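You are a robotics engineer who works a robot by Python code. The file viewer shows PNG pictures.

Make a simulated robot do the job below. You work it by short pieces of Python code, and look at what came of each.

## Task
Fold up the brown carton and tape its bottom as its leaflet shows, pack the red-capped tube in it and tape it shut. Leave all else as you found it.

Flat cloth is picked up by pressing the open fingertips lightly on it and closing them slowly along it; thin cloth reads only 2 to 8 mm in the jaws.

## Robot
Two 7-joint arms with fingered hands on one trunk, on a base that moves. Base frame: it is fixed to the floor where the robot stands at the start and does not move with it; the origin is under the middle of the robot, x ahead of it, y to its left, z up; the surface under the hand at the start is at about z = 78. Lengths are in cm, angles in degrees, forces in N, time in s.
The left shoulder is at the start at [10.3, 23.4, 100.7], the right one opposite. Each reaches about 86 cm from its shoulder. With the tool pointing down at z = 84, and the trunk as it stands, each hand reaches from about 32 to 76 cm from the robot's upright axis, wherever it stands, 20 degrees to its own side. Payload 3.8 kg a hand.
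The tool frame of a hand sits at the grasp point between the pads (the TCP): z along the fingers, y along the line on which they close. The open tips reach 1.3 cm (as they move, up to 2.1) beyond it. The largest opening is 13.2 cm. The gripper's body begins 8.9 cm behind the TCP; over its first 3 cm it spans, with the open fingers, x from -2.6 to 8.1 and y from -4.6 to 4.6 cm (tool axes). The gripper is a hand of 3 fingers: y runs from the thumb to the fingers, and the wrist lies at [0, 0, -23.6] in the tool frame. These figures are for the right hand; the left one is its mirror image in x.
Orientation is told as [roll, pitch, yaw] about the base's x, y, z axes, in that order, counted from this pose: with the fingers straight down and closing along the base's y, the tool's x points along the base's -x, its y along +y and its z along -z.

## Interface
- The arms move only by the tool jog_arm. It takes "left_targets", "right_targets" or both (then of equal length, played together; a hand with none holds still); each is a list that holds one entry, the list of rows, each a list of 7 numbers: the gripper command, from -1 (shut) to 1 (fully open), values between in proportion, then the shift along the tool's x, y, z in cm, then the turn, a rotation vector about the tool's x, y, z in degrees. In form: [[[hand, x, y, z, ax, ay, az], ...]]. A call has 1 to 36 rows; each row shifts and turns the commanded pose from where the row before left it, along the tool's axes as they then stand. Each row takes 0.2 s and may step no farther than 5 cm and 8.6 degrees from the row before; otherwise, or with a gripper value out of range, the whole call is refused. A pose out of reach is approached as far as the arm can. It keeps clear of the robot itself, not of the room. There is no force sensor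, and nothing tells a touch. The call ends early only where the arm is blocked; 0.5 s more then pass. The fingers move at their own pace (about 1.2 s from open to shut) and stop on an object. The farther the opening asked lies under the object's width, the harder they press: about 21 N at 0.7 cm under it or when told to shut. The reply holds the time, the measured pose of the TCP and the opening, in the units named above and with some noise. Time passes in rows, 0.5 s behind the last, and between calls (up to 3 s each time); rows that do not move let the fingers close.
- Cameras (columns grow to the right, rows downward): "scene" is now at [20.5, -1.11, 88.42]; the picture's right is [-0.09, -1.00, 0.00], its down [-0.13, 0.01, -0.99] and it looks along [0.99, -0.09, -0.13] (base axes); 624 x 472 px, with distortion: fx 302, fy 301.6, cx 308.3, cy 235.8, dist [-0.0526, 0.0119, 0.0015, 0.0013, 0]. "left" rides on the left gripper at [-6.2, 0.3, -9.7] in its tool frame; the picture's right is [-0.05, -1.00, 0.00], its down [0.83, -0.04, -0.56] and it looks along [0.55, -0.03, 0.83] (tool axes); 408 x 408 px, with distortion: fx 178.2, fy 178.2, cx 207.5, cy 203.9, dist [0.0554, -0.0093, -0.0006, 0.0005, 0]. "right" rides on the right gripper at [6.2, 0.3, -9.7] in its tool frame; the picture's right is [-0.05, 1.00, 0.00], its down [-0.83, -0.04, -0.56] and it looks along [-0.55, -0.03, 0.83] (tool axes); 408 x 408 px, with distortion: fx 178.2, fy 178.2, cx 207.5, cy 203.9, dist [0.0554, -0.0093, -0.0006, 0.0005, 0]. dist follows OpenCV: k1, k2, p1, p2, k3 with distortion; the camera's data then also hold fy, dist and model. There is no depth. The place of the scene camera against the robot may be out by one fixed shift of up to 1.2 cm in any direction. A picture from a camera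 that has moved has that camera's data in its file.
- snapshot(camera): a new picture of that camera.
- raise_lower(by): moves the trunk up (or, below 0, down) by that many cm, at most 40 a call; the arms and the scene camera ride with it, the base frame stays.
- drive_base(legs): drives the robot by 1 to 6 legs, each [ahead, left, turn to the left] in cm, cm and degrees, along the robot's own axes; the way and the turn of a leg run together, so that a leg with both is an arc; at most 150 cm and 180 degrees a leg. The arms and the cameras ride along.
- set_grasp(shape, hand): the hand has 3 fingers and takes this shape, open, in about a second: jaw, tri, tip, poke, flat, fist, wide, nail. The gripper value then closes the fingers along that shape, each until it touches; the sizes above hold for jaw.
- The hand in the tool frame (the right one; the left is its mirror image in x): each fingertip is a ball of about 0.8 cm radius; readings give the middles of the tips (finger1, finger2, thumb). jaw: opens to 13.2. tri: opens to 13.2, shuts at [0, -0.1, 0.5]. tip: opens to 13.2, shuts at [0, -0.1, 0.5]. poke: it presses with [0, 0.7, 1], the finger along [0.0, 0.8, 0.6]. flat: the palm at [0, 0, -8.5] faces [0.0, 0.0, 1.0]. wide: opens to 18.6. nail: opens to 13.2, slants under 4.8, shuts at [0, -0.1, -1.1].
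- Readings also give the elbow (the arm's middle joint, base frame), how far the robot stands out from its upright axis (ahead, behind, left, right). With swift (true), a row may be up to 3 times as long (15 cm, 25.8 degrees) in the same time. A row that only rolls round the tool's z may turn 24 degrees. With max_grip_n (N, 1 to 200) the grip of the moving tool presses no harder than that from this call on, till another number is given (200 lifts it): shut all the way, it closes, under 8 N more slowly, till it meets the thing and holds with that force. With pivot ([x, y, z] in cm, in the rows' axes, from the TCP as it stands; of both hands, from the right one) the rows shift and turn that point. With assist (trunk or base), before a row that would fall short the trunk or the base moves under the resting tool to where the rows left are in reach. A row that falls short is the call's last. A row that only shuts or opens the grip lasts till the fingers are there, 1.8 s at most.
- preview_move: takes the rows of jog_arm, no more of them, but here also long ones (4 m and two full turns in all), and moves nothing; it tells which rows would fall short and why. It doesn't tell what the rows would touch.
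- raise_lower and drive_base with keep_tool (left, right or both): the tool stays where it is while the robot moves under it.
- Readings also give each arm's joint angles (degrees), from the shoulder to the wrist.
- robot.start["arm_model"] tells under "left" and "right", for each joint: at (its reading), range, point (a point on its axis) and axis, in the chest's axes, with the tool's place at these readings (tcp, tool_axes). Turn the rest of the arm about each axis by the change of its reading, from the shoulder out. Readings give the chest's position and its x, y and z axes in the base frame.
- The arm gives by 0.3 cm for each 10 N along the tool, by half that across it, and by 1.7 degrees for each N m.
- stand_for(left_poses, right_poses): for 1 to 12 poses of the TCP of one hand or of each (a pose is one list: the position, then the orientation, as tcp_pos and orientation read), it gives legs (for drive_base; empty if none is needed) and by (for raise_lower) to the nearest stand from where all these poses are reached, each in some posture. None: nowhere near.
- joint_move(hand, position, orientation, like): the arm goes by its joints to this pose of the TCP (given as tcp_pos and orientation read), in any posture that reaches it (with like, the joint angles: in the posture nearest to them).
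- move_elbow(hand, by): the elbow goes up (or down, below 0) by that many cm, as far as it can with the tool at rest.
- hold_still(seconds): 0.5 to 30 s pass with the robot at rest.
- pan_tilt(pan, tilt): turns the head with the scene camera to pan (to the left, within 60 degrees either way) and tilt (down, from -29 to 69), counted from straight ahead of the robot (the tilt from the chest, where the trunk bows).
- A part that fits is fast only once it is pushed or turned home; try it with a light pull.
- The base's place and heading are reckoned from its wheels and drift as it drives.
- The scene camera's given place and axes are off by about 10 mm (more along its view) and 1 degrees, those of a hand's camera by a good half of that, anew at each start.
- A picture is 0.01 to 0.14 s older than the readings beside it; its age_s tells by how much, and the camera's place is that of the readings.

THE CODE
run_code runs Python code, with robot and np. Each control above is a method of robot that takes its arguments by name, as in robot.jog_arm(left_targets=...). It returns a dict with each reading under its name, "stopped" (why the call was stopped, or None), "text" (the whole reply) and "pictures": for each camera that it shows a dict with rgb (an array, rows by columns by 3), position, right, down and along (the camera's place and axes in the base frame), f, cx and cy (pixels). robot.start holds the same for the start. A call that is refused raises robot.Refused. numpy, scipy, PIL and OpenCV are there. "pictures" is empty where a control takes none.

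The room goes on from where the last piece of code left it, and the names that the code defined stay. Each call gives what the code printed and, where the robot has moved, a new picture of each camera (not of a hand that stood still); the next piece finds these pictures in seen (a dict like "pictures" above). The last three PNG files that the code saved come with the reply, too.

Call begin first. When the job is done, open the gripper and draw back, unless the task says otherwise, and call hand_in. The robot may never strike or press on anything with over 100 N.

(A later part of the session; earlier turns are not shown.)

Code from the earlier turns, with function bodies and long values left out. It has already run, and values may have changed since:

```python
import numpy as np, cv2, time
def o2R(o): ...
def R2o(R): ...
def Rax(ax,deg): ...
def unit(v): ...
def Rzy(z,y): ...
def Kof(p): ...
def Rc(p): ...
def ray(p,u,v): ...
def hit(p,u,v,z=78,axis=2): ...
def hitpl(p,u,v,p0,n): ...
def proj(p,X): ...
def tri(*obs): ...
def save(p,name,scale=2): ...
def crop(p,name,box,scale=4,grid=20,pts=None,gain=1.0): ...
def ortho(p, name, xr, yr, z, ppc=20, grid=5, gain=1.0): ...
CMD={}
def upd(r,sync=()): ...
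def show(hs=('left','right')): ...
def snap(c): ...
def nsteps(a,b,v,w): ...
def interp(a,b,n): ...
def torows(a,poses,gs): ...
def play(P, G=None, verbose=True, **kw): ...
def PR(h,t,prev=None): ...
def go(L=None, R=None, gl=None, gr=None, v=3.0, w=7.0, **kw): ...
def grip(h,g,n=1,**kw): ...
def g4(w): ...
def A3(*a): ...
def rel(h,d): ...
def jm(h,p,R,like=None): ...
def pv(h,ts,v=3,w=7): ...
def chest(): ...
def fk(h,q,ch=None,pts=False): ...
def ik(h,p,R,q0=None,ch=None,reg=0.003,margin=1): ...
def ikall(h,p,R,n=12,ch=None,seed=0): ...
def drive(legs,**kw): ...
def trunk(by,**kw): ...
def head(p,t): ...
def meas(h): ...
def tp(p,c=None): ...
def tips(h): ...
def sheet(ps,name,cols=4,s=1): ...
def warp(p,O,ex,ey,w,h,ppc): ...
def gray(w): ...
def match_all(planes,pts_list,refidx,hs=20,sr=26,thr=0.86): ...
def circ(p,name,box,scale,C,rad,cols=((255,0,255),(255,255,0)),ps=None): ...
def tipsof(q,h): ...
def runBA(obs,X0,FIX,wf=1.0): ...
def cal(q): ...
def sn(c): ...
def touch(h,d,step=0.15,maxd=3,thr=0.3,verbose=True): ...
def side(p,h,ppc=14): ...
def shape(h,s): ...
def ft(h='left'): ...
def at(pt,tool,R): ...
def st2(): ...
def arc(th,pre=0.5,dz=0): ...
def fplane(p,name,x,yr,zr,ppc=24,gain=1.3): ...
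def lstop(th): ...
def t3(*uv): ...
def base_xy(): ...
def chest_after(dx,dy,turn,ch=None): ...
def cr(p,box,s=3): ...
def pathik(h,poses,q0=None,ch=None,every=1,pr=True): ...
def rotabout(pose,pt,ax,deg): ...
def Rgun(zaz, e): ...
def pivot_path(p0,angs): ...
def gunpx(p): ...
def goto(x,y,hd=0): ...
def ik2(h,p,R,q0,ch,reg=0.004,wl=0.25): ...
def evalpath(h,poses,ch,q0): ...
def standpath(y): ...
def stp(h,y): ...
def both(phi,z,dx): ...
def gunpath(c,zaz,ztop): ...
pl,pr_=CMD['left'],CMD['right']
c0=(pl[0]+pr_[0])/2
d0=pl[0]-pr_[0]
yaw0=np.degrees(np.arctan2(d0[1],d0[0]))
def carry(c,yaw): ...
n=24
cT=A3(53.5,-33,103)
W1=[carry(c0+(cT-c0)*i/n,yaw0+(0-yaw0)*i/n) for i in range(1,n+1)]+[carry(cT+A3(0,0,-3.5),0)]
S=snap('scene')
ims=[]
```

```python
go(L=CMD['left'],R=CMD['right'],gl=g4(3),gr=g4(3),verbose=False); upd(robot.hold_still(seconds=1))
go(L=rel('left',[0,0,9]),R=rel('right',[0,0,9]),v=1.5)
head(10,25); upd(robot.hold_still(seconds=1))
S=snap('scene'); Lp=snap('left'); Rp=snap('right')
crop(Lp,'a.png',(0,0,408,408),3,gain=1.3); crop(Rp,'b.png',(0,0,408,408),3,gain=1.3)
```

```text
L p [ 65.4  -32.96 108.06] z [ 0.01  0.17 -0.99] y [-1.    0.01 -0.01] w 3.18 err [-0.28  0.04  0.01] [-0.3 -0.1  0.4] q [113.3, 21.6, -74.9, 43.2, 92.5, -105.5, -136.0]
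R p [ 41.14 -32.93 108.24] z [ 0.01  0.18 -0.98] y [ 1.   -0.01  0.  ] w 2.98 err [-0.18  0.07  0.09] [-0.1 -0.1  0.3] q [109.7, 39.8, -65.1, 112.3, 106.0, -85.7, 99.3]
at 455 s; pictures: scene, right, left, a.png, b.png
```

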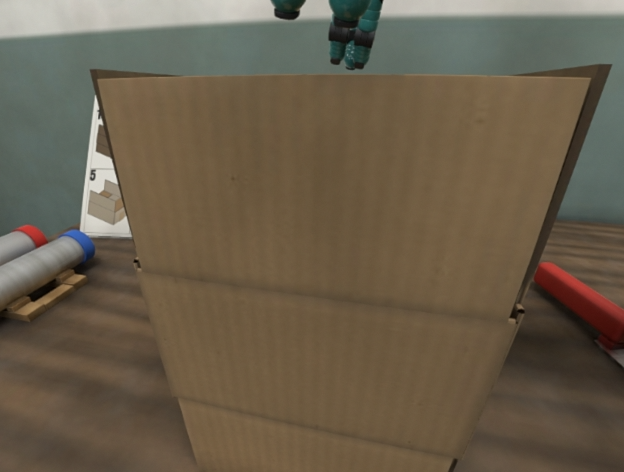

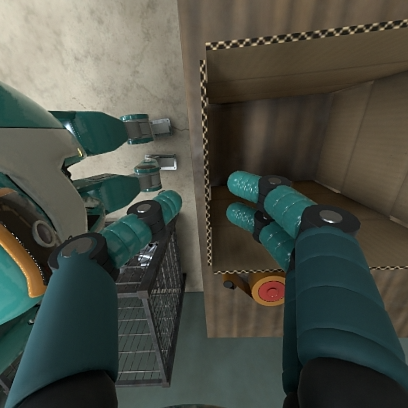

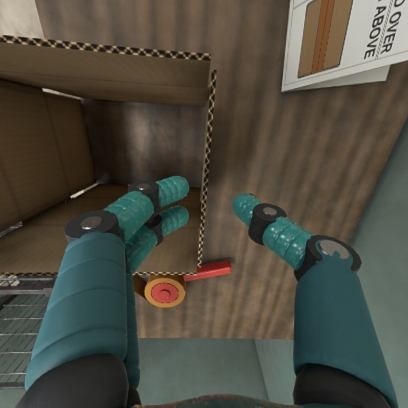

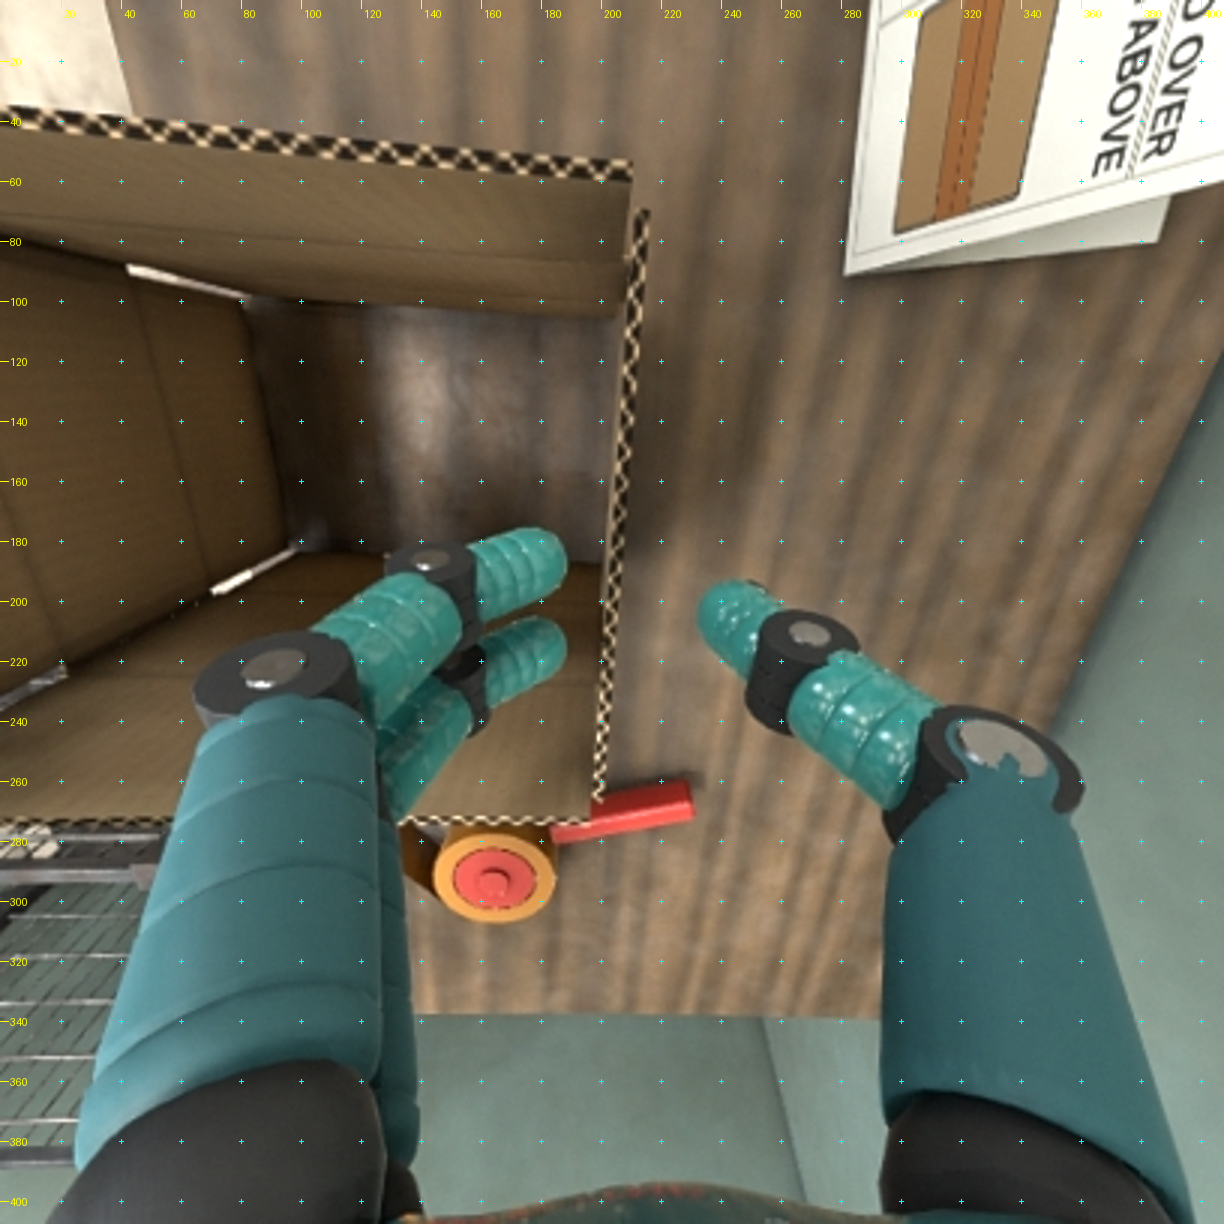

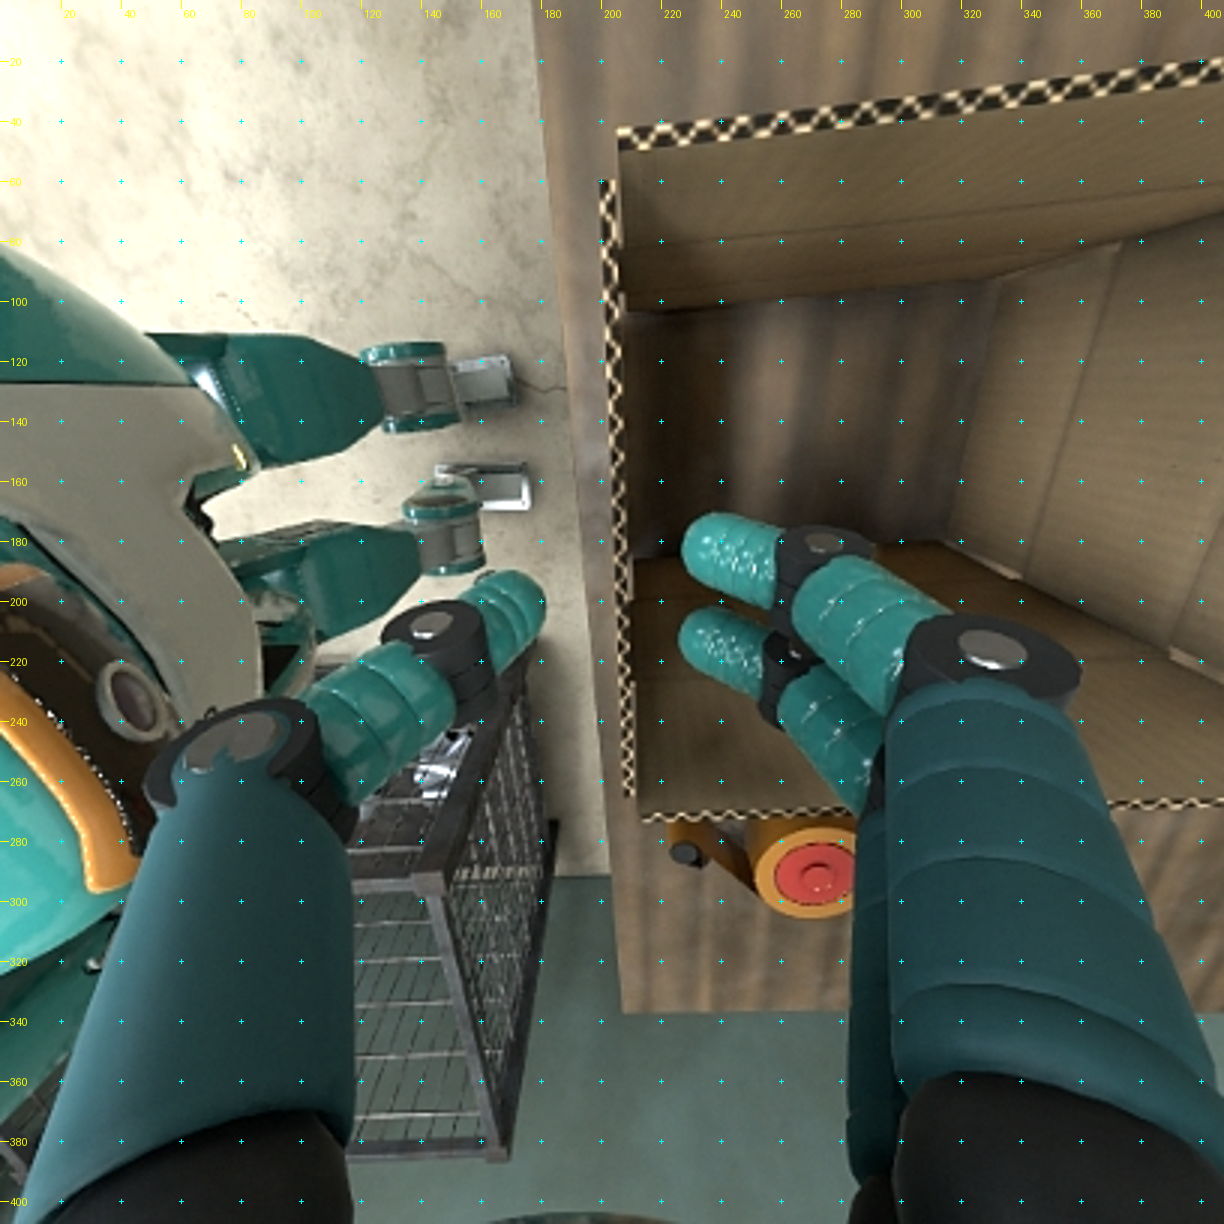

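```python
print('near right long',tri((Rp,213.5,272.5),(S,611,64.5)),'near left long',tri((Rp,205.5,45.5),(S,90.5,69.5)))
print('near short R',tri((Rp,209.5,265),(S,589.5,77.5)),'near short L',tri((Rp,202.5,60),(S,98,78.5)))
for z in (105.3,):
    print('far long L',hit(Lp,210,56.5,z),'far long R',hit(Lp,196,273.5,z),'far short L',hit(Lp,214,69.5,z-.35),'far short R',hit(Lp,199,267,z-.35))
    print('near long L',hit(Rp,205.5,45.5,z),'near long R',hit(Rp,213.5,272.5,z),'near short',hit(Rp,202.5,60,z-.35),hit(Rp,209.5,265,z-.35))
```

```text
near right long (array([ 41.24, -41.81, 105.28]), [0.02, 0.02]) near left long (array([ 41.66, -24.2 , 105.25]), [0.06, 0.06])
near short R (array([ 40.89, -41.17, 104.92]), [0.01, 0.01]) near short L (array([ 41.41, -24.73, 104.9 ]), [0.09, 0.09])
far long L [ 65.03 -24.46 105.3 ] far long R [ 64.47 -41.84 105.3 ] far short L [ 65.33 -24.99 104.95] far short R [ 64.75 -41.33 104.95]
near long L [ 41.7  -24.26 105.3 ] near long R [ 41.25 -41.77 105.3 ] near short [ 41.47 -24.81 104.95] [ 40.89 -41.13 104.95]
at 455 s; pictures: none, as the robot has not moved
```

```python
TH3=A3(0,-2.4,0.4)
def fold_pose(hinge,inw,al,R,r=6.3,off=0.95,tool=TH3):
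    a=np.radians(al); inw=np.array(inw,float); u=inw*np.sin(a)+A3(0,0,1)*np.cos(a); n=-inw*np.cos(a)+A3(0,0,1)*np.sin(a)
    return at(np.array(hinge,float)+r*u+off*n,tool,R)
RLf=CMD['left'][1]; RRf=CMD['right'][1]
Hfar=A3(65.1,-33.4,96.4); Hnear=A3(41.1,-33.0,96.4)
go(R=rel('right',[-1,-3,3]),verbose=False)
go(L=fold_pose(Hfar,[-1,0,0],-8,RLf),v=1.5,verbose=False)
go(L=[fold_pose(Hfar,[-1,0,0],a,RLf) for a in range(0,51,5)],v=1)
```

```text
L p [ 58.23 -33.32 101.88] z [ 0.01  0.17 -0.99] y [-1.    0.01 -0.01] w 3.07 err [-0.25  0.11  0.32] [-0.3 -0.2  0.5] q [105.1, 31.3, -74.1, 76.0, 93.2, -101.3, -114.3]
at 460 s; pictures: scene, right, left
```

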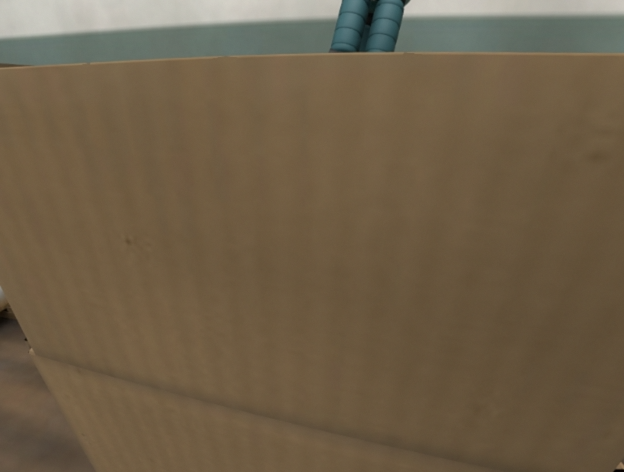

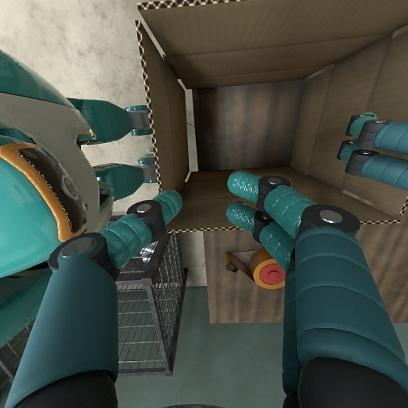

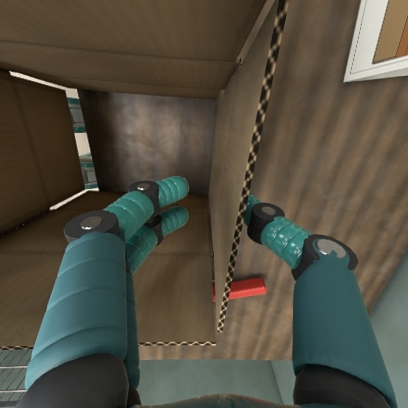

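```python
S=snap('scene'); Lp=snap('left'); Rp=snap('right')
crop(Lp,'a.png',(0,0,408,408),3,gain=1.4); crop(Rp,'b.png',(0,0,408,408),3,gain=1.4)
```

```text
at 460 s; pictures: a.png, b.png
```

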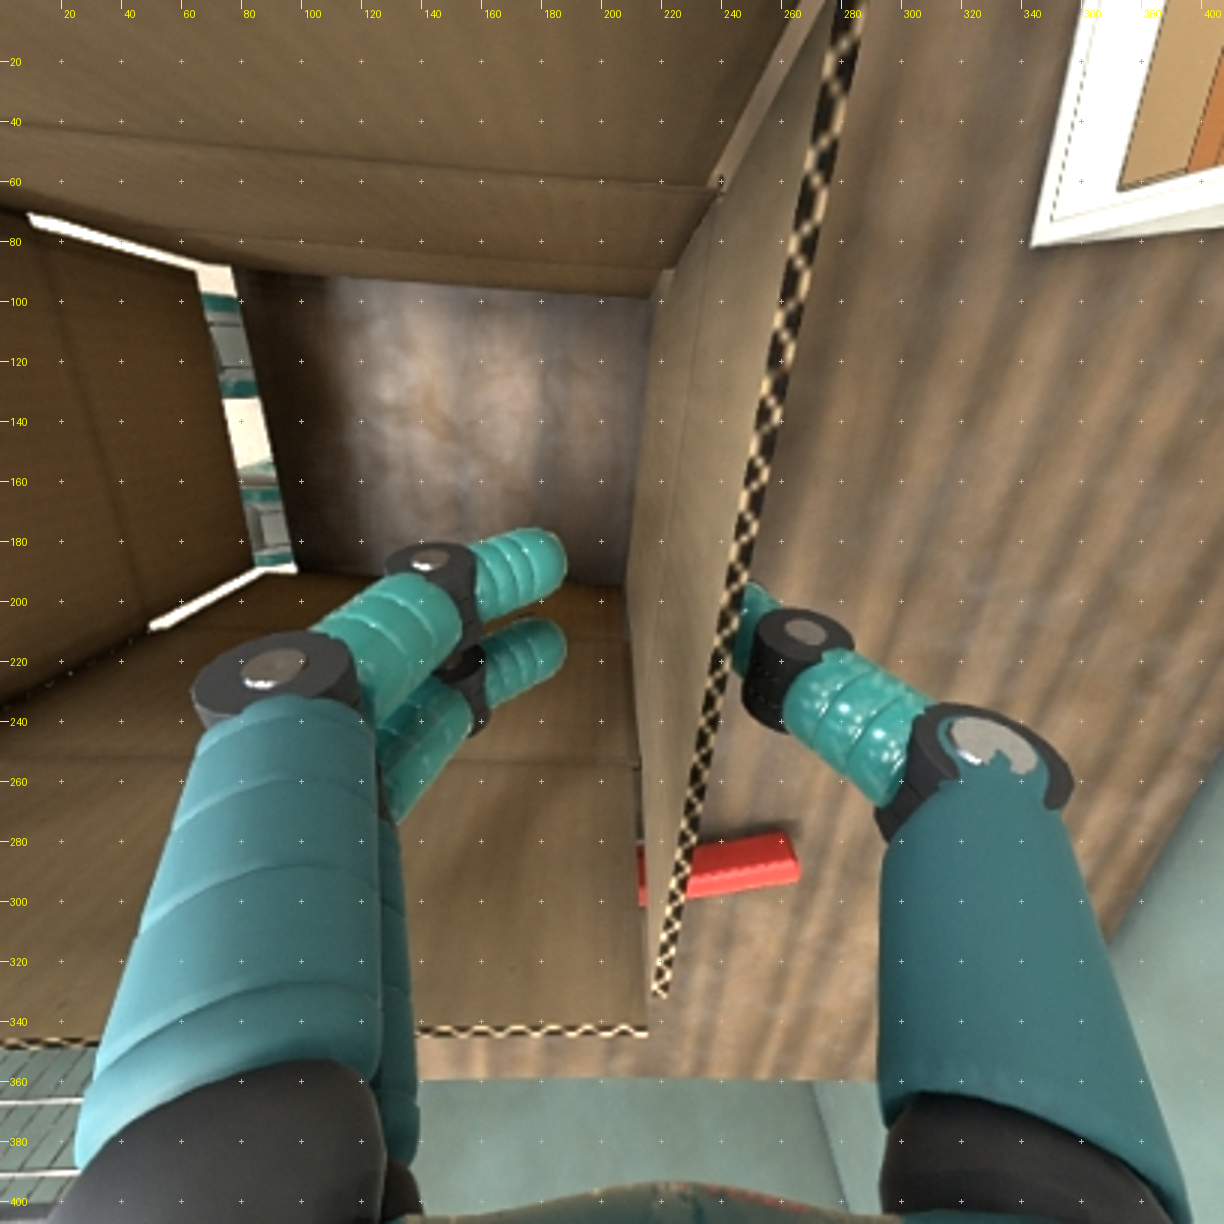

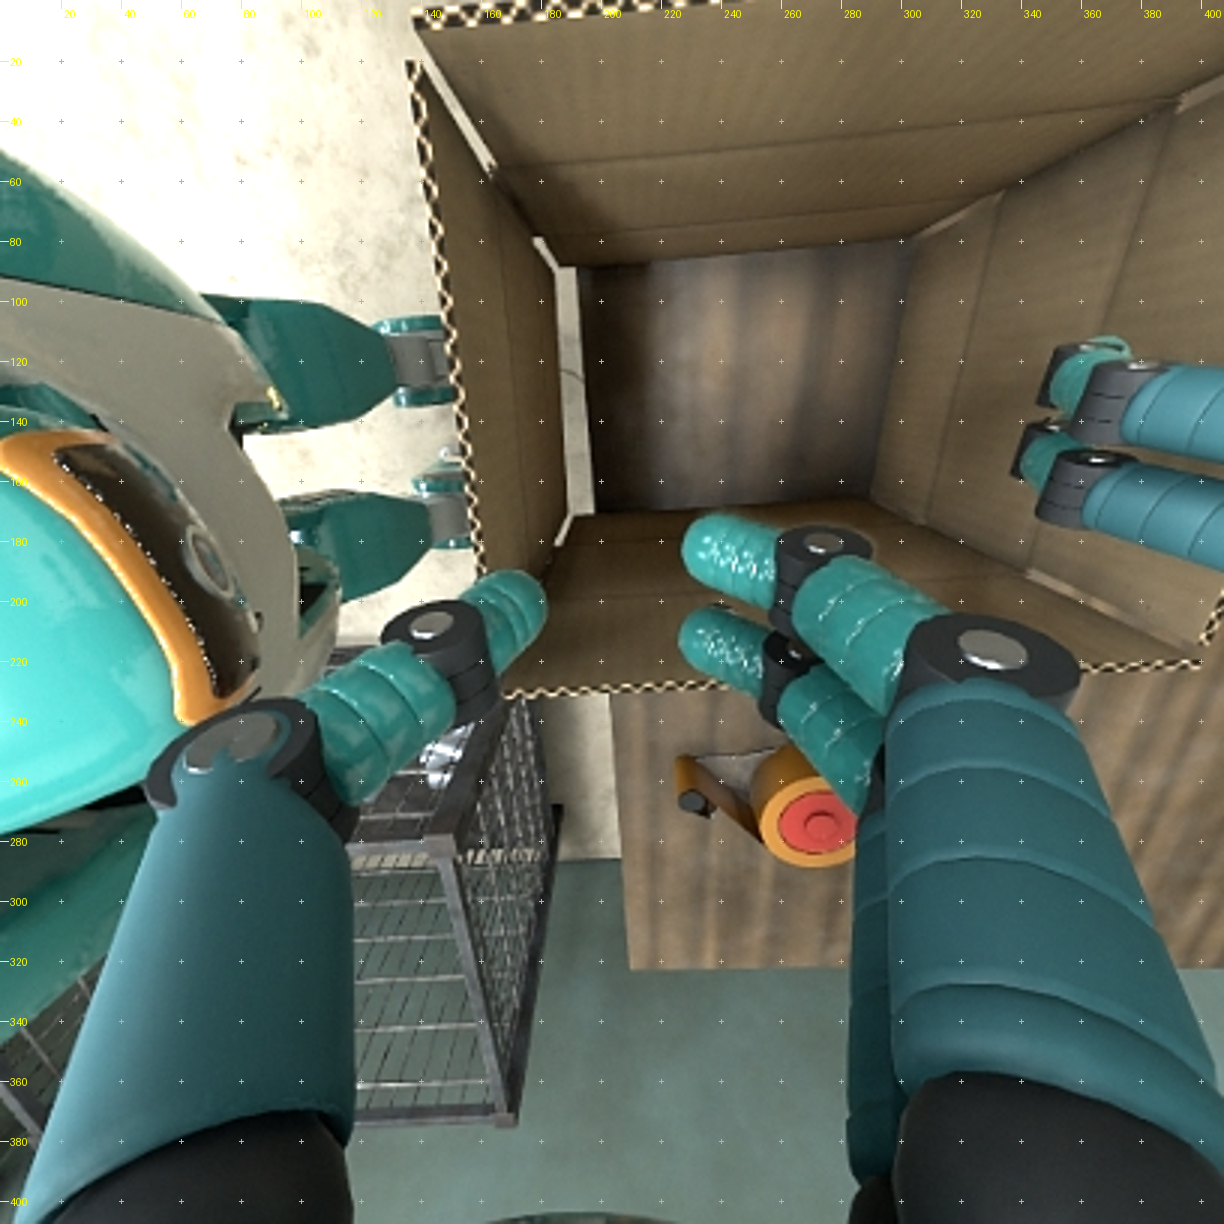

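```python
print(tri((Lp,215,343),(Rp,399.5,220)),tri((Lp,219.5,331.5),(Rp,402,214)),hit(Rp,138,6.5,105.28))
go(L=(A3(66.2,-33.2,101.3),RLf),v=1)
Lp=snap('left'); Rp=snap('right')
```

```text
(array([ 58.63, -41.37, 105.45]), [0.05, 0.05]) (array([ 58.93, -40.86, 105.13]), [0.01, 0.01]) [ 36.28 -24.06 105.28]
L p [ 65.92 -33.23 101.45] z [ 0.01  0.17 -0.99] y [-1.    0.01 -0.01] w 3.1 err [-0.28 -0.03  0.15] [-0.3 -0.1  0.4] q [106.9, 20.7, -75.3, 46.1, 89.1, -100.5, -133.9]
at 462 s; pictures: scene, left
```

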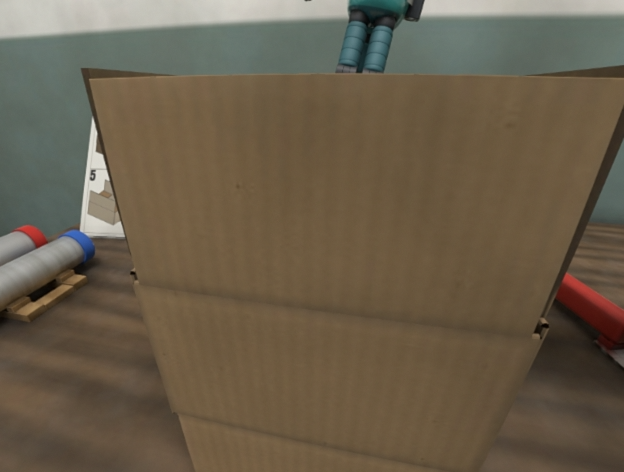

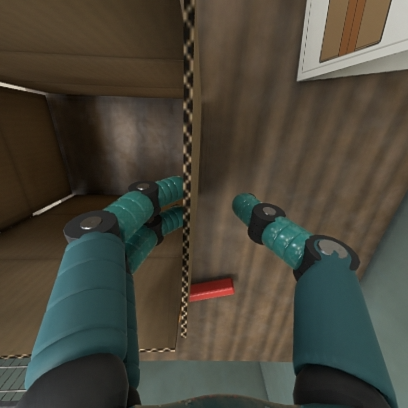

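```python
S=snap('scene'); print(hitpl(S,90,78.5,[0,-24.75,0],[0,1,0]), hit(Lp,184,338,104.95))
go(R=[at((39.0,-33,108),TH3,RRf),at((39.0,-33,97.7),TH3,RRf)],v=1.5)
Rp=snap('right'); print([hit(Rp,*uv,104.92) for uv in [(204,200),(207,300)]])
crop(Rp,'a.png',(100,0,308,408),2.5,gain=1.3)
```

```text
[ 40.85 -24.75 104.93] [ 64.42 -41.46 104.95]
R p [ 41.23 -33.08  98.23] z [ 0.01  0.18 -0.98] y [ 1.   -0.01  0.01] w 2.98 err [-0.17  0.04  0.13] [-0.1 -0.2  0.3] q [101.0, 37.7, -73.4, 116.7, 93.3, -78.3, 101.5]
[array([ 41.55, -30.17, 104.92]), array([ 41.4 , -33.54, 104.92])]
at 464 s; pictures: scene, right, a.png
```

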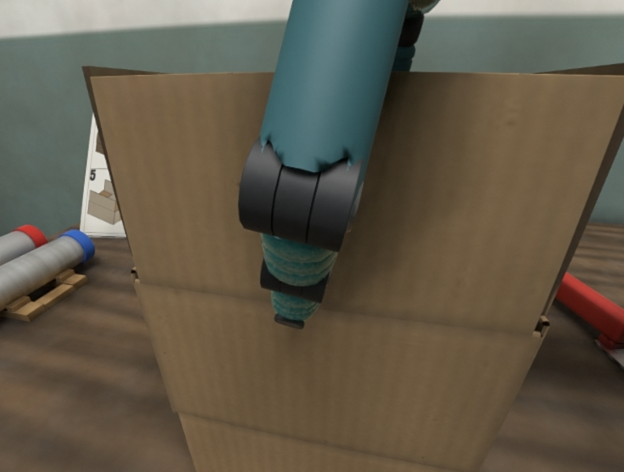

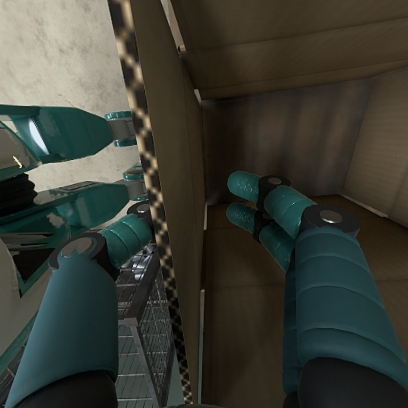

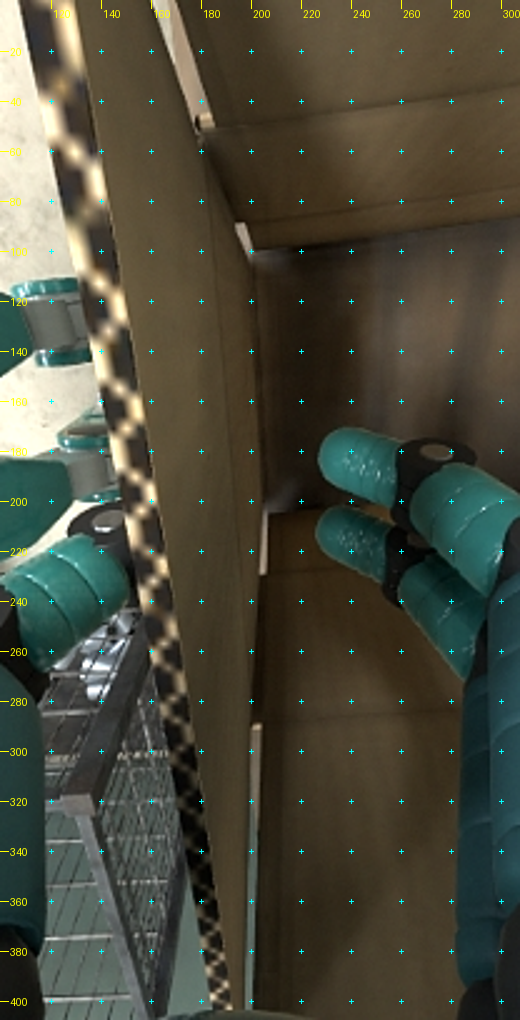

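```python
go(R=rel('right',[0.6,0,0]),v=1,verbose=False)
Hfar=A3(64.6,-33.2,96.4)
go(L=fold_pose(Hfar,[-1,0,0],-5,RLf),v=1.5,verbose=False)
go(L=[fold_pose(Hfar,[-1,0,0],a,RLf) for a in range(0,36,5)],v=1)
```

```text
L p [ 59.22 -33.19 102.75] z [ 0.01  0.17 -0.98] y [-1.    0.   -0.01] w 3.14 err [-0.14  0.04  0.26] [-0.2 -0.2  0.6] q [106.0, 30.9, -73.6, 73.1, 93.0, -102.2, -116.4]
at 468 s; pictures: scene, right, left
```

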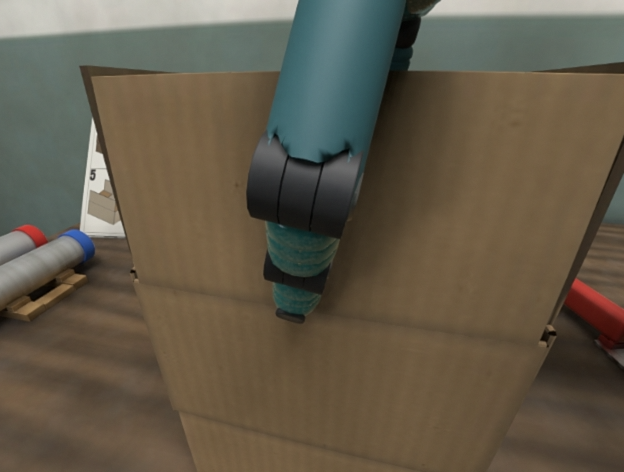

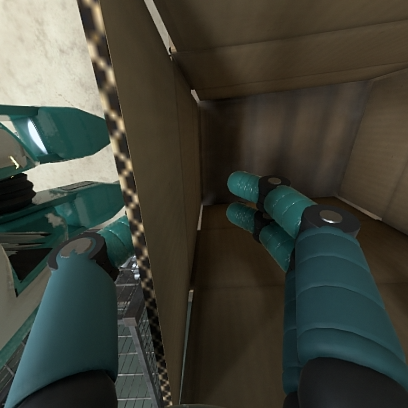

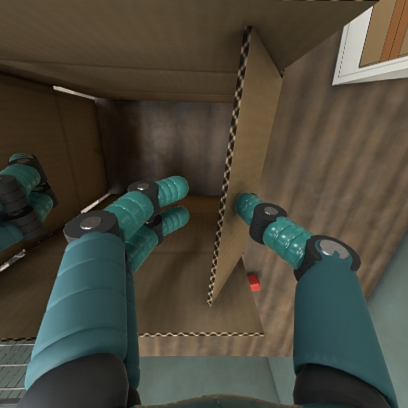

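```python
go(L=[fold_pose(Hfar,[-1,0,0],a,RLf,r=5.7) for a in range(40,91,5)],v=1); a1=snap('left')
go(L=[fold_pose(Hfar,[-1,0,0],a,RLf,r=5.7) for a in range(95,121,5)],v=1); a2=snap('left'); b2=snap('right')
go(L=[fold_pose(Hfar,[-1,0,0],a,RLf,r=5.7) for a in range(115,49,-5)],v=1,verbose=False); a3=snap('left')
sheet([a1,a2,b2,a3],'a.png',4)
```

```text
L p [ 56.27 -33.09  98.16] z [ 0.01  0.17 -0.98] y [-1.    0.01 -0.01] w 2.97 err [-0.22  0.15  0.42] [-0.2 -0.3  0.5] q [101.8, 32.7, -75.6, 83.1, 91.6, -98.2, -109.3]
L p [ 56.43 -33.25  95.19] z [ 0.01  0.17 -0.99] y [-1.    0.01 -0.01] w 3.07 err [-0.35 -0.02  0.43] [-0.3 -0.2  0.5] q [99.3, 31.5, -76.9, 82.3, 89.3, -96.0, -109.6]
at 476 s; pictures: scene, left, a.png
```

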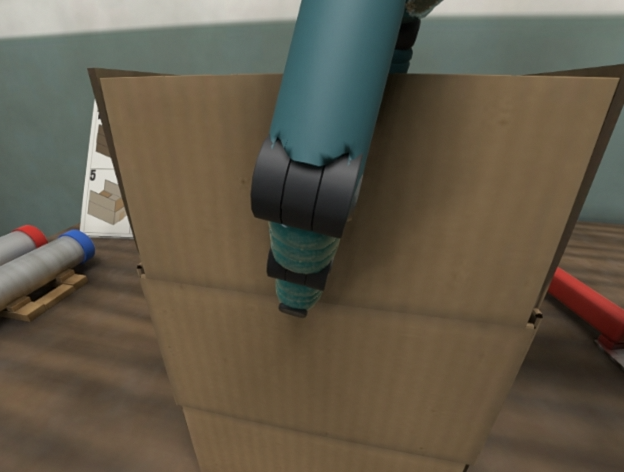

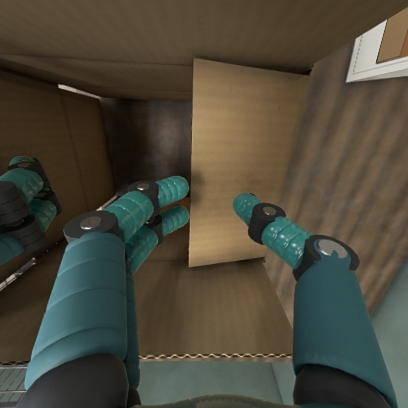

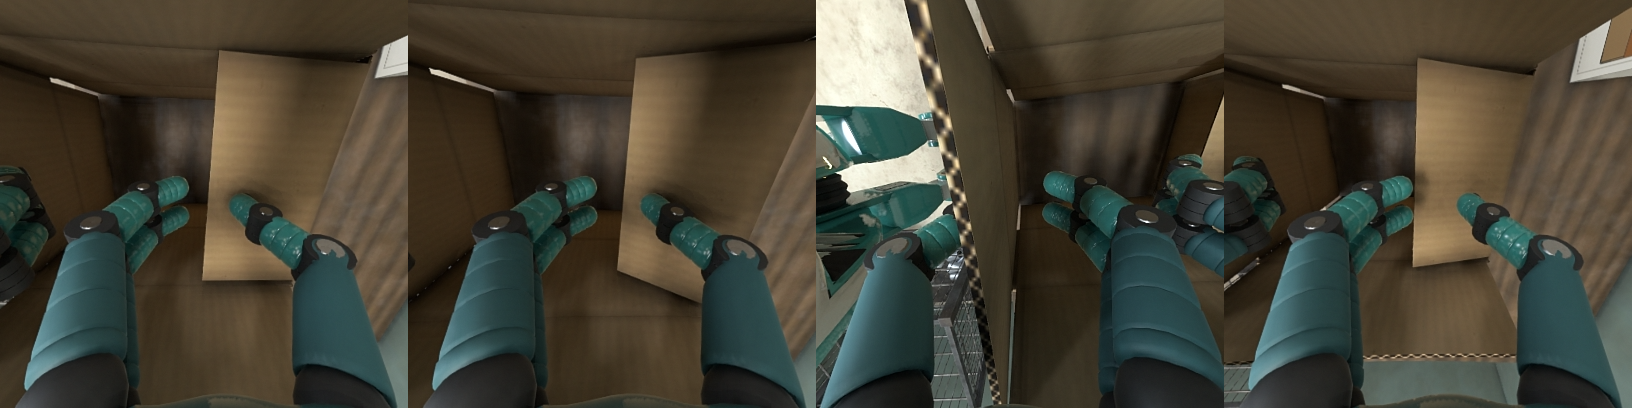

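```python
go(L=(A3(64,-33.2,106),RLf),v=2,verbose=False); upd(robot.hold_still(seconds=0.5)); a4=snap('left')
crop(a3,'a.png',(150,30,350,300),4,grid=10); crop(a4,'b.png',(80,50,280,300),4,grid=10)
```

```text
at 477 s; pictures: scene, left, a.png, b.png
```

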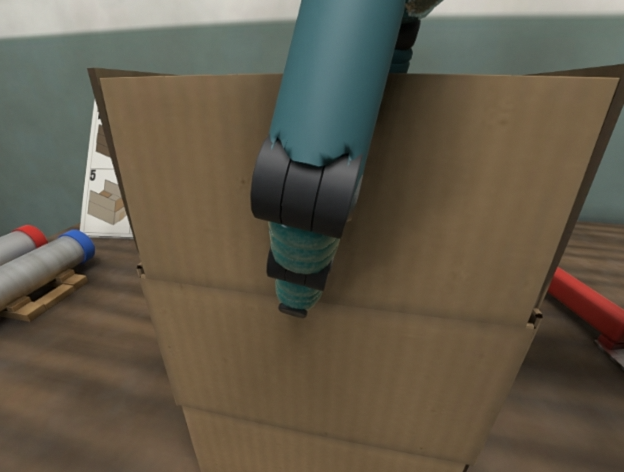

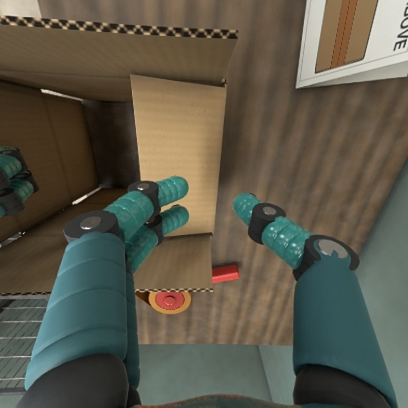

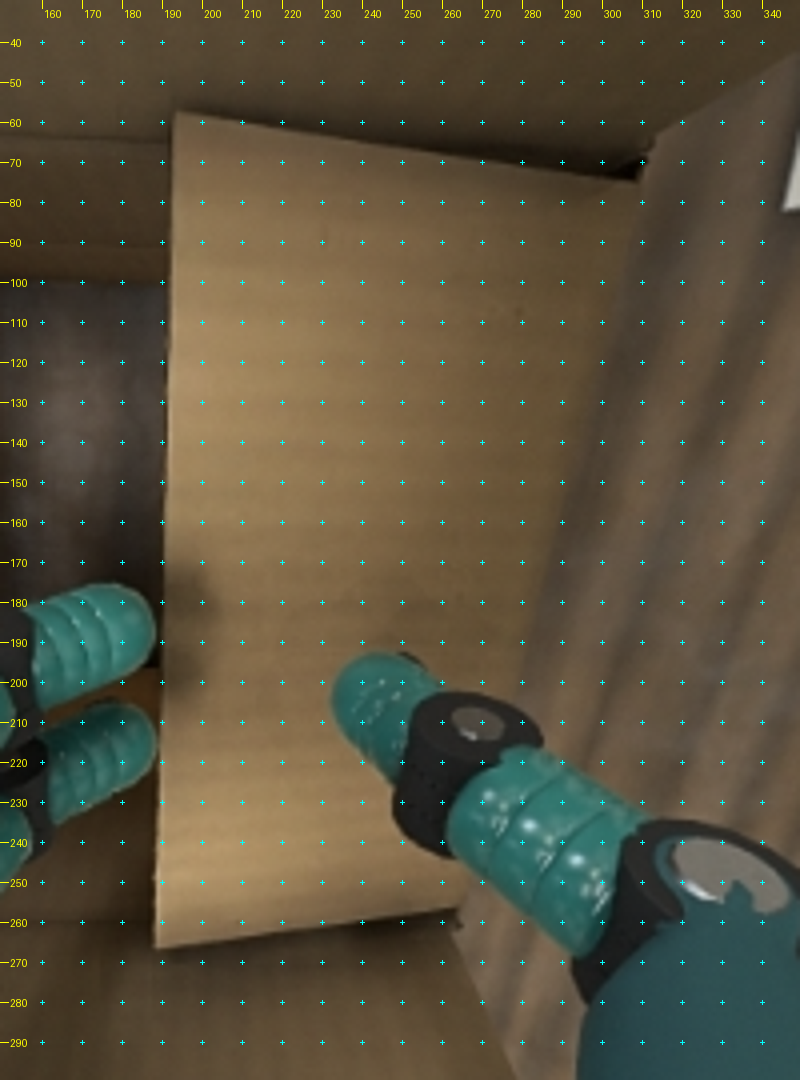

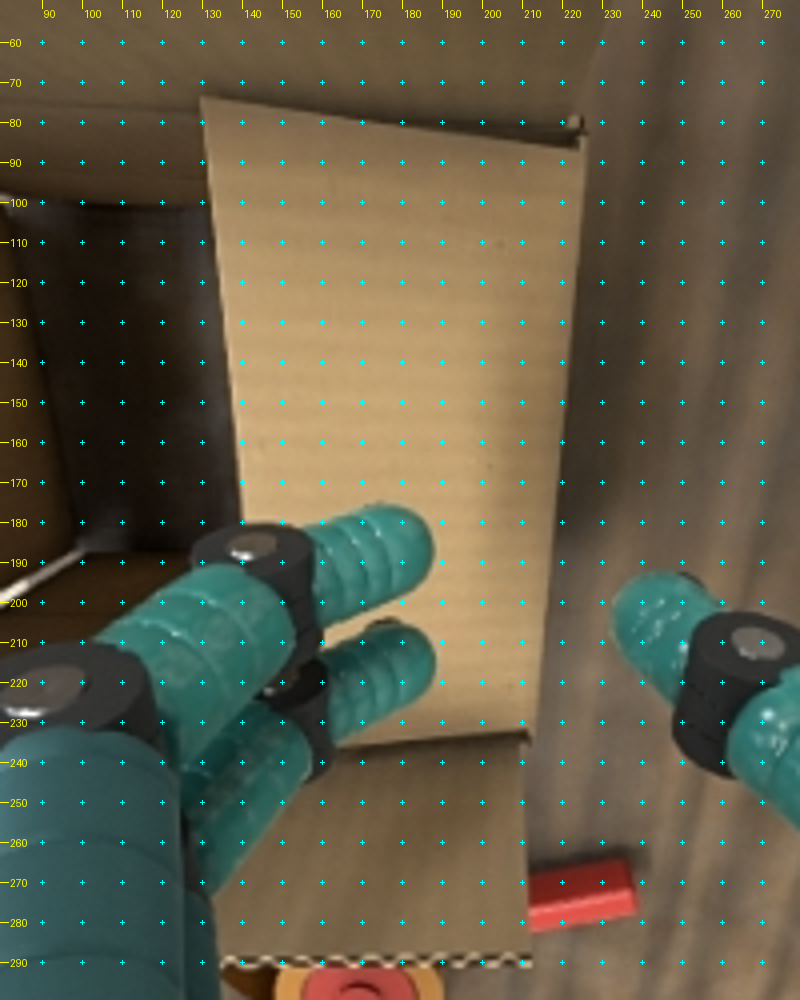

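```python
print('tip L',tri((a3,193.3,57.5),(a4,129.7,73.7)))
print('hinge L',tri((a3,309.5,74.5),(a4,225.3,86.5)),'hinge R',tri((a3,264.5,256.5),(a4,211.5,232.3)))
```

```text
tip L (array([ 56.73, -24.83,  98.25]), [0.05, 0.05])
hinge L (array([ 65.15, -24.94,  96.21]), [0.05, 0.05]) hinge R (array([ 64.66, -41.61,  96.36]), [0.05, 0.05])
at 477 s; pictures: none, as the robot has not moved
```

```python
go(R=(A3(41.15,-33.05,98.1),RRf),v=1,verbose=False); grip('right',g4(0.0)-0.0,verbose=False); upd(robot.hold_still(seconds=1)); ft('right')
Hfar=A3(65.05,-33.3,96.0)
go(L=[fold_pose(Hfar,[-1,0,0],a,RLf,r=6.0) for a in (55,70)],v=1.5,verbose=False)
go(L=[fold_pose(Hfar,[-1,0,0],a,RLf,r=6.0) for a in range(75,132,4)],v=1); a2=snap('left'); print(tips('left'))
go(L=[fold_pose(Hfar,[-1,0,0],a,RLf,r=6.0) for a in range(125,54,-5)],v=1,verbose=False); a3=snap('left')
go(L=(A3(64,-33.2,106),RLf),v=2,verbose=False); upd(robot.hold_still(seconds=0.5)); a4=snap('left')
crop(a3,'a.png',(150,30,350,300),4,grid=10); crop(a4,'b.png',(80,50,280,300),4,grid=10)
```

```text
480.5 0.07 [[1.22, 0.58, 0.34], [-1.22, 0.63, 0.5], [-0.04, -0.87, 0.4]]
L p [ 57.18 -33.22  93.51] z [ 0.01  0.17 -0.98] y [-1.    0.01 -0.01] w 3.03 err [-0.31  0.11  0.34] [-0.2 -0.3  0.2] q [97.6, 30.5, -77.0, 80.6, 87.3, -95.1, -110.8]
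[[ 54.89 -31.87  93.23]
 [ 54.85 -34.24  92.8 ]
 [ 59.47 -33.2   93.17]]
at 491 s; pictures: scene, right, a.png, b.png
```

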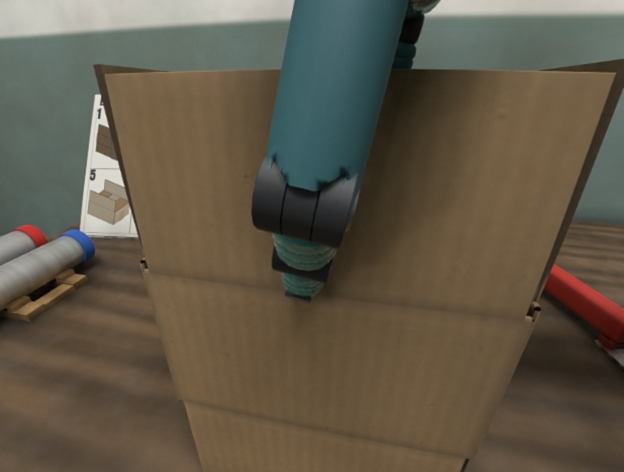

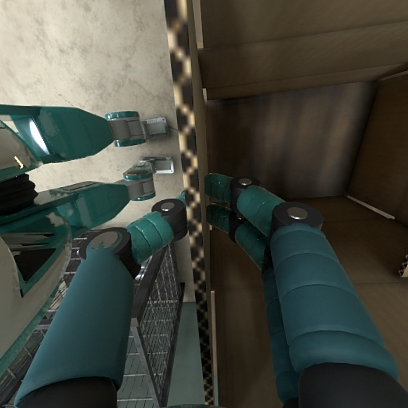

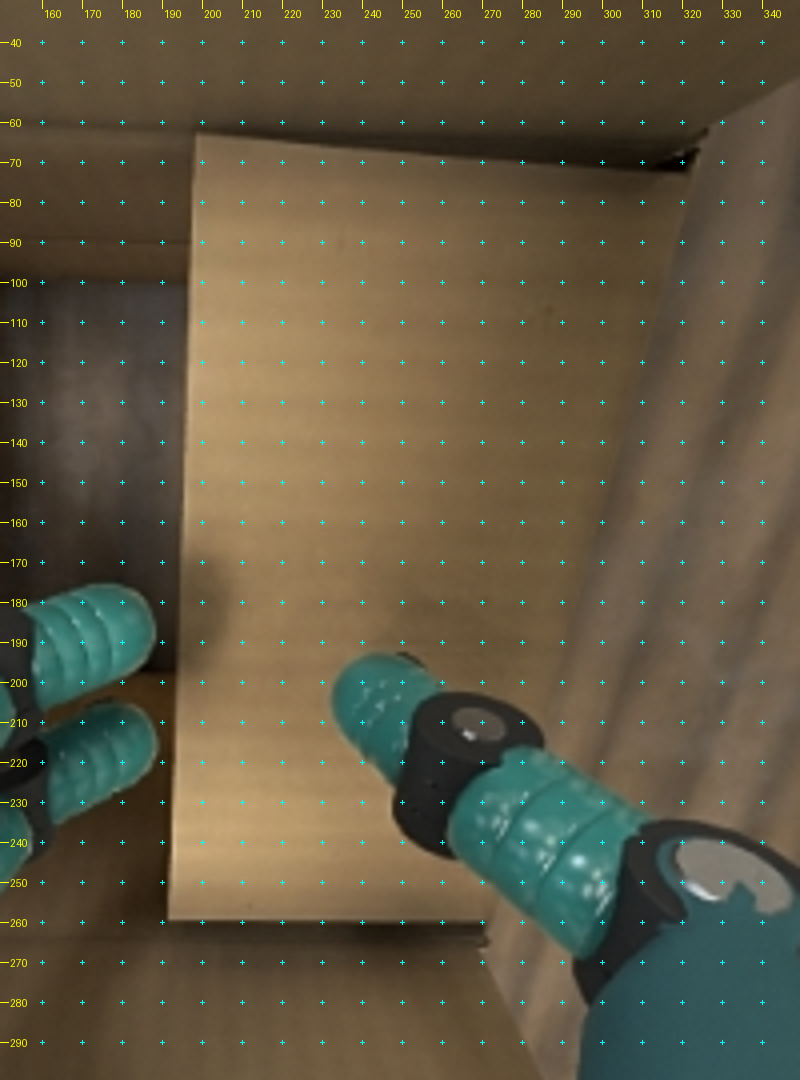

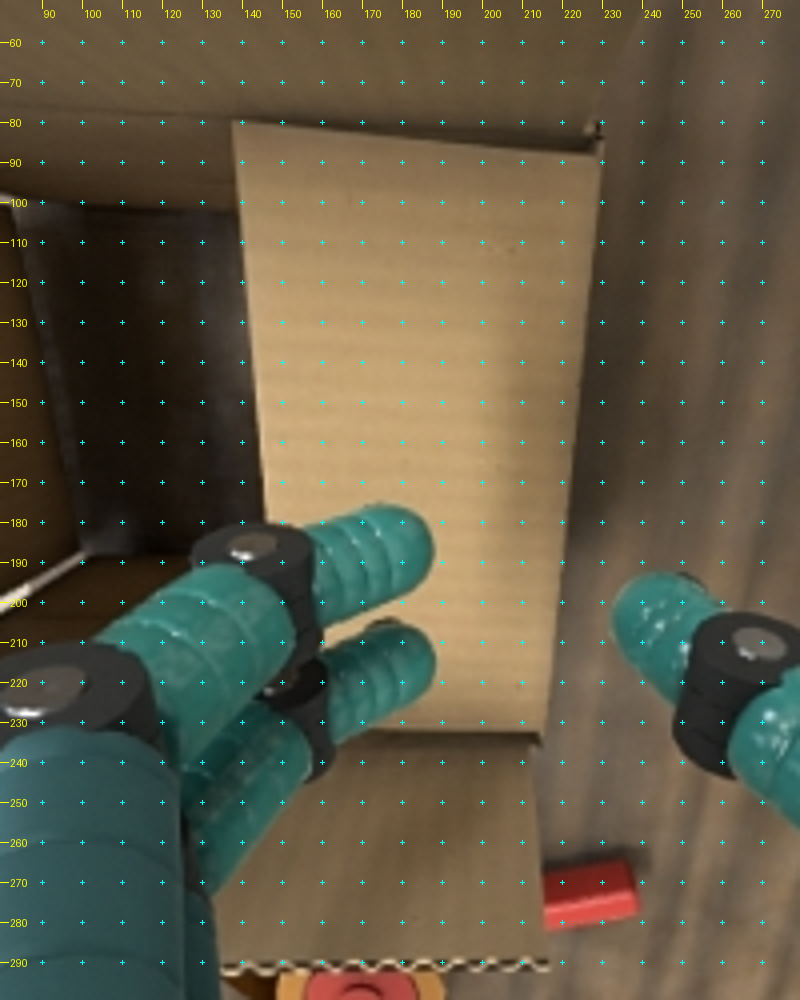

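```python
print('tip L',tri((a3,198.3,62.7),(a4,137.5,79.7)))
print('hinge L',tri((a3,321.5,72.7),(a4,229.5,88)),'hinge R',tri((a3,271.5,259.8),(a4,214.5,232.3)))
```

```text
tip L (array([ 57.01, -24.97,  97.51]), [0.02, 0.02])
hinge L (array([ 65.35, -25.06,  96.9 ]), [0.02, 0.02]) hinge R (array([ 64.82, -40.83,  97.28]), [0.01, 0.01])
at 491 s; pictures: none, as the robot has not moved
```

```python
grip('right',g4(3),verbose=False); upd(robot.hold_still(seconds=0.5))
grip('left',g4(0.6),verbose=False)
Rs=Rzy([0.17,-0.1,-0.98],[-1,0,0])
print(ik('left',A3(71.3,-33.2,95),Rs))
go(L=[(A3(70.5,-33.2,103),Rs),(A3(71.4,-33.2,95),Rs)],v=1.5)
go(L=(A3(70.7,-33.2,95),Rs),v=0.5)
Hnear=A3(41.0,-33.0,96.4)
go(R=fold_pose(Hnear,[1,0,0],-6,RRf,r=6.0),v=1.5,verbose=False)
go(R=[fold_pose(Hnear,[1,0,0],a,RRf,r=6.0) for a in range(0,41,5)],v=1)
```

```text
(array([  96.89,   27.21,  -71.48,   52.57,   85.62,  -79.26, -134.57]), 0.0007639301098894157)
L p [ 71.02 -32.95  95.17] z [ 0.17 -0.1  -0.98] y [-0.99 -0.02 -0.17] w 0.52 err [-0.38  0.25  0.17] [ 0.2  0.2 -0. ] q [96.7, 27.9, -71.0, 53.8, 85.2, -79.9, -134.2]
L p [ 70.4  -32.97  95.22] z [ 0.17 -0.1  -0.98] y [-0.99 -0.02 -0.17] w 0.52 err [-0.3   0.23  0.22] [0.2 0.1 0.1] q [96.4, 29.0, -71.0, 56.6, 84.9, -80.0, -132.4]
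R p [ 46.15 -33.03 102.16] z [ 0.    0.17 -0.98] y [ 1.   -0.01  0.  ] w 3.02 err [-0.38  0.08  0.16] [-0.2  0.1  0.3] q [103.7, 38.4, -70.5, 105.6, 99.2, -82.1, 90.7]
at 501 s; pictures: scene, right, left
```

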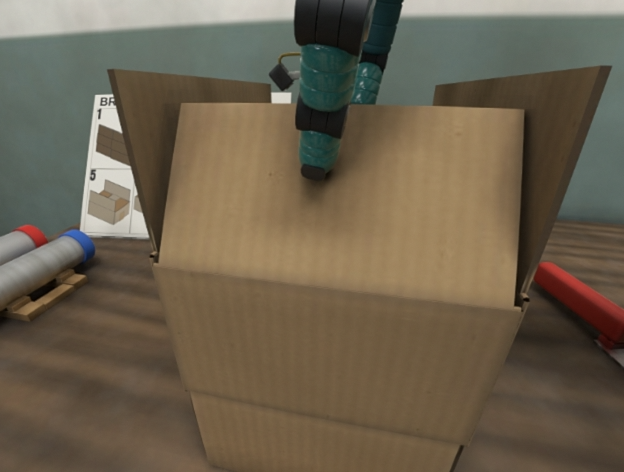

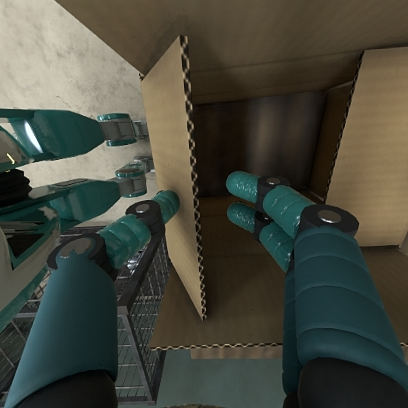

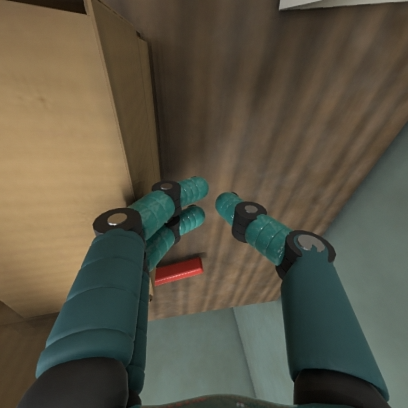

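```python
S=snap('scene'); print(hit(S,158,264,96.45),hit(S,522,309,96.45))
Hnear=A3(41.5,-33.0,96.1)
go(R=[fold_pose(Hnear,[1,0,0],a,RRf,r=6.0) for a in range(45,134,4)],v=1); print(tips('right')); a2=snap('scene')
go(R=[fold_pose(Hnear,[1,0,0],a,RRf,r=6.0) for a in range(125,54,-5)],v=1,verbose=False)
go(R=rel('right',[0,0,8]),v=2,verbose=False); save(a2,'a.png',1)
```

```text
[ 41.61 -25.23  96.45] [ 41.2  -41.92  96.45]
R p [ 48.87 -32.99  93.47] z [ 0.01  0.17 -0.98] y [ 1.   -0.01  0.01] w 2.87 err [-0.06  0.12  0.37] [-0.2 -0.2  0.3] q [96.5, 35.5, -77.0, 101.2, 90.5, -75.4, 86.8]
[[ 51.1  -31.77  93.16]
 [ 51.13 -34.09  92.75]
 [ 46.56 -32.85  93.04]]
at 511 s; pictures: scene, right, a.png
```

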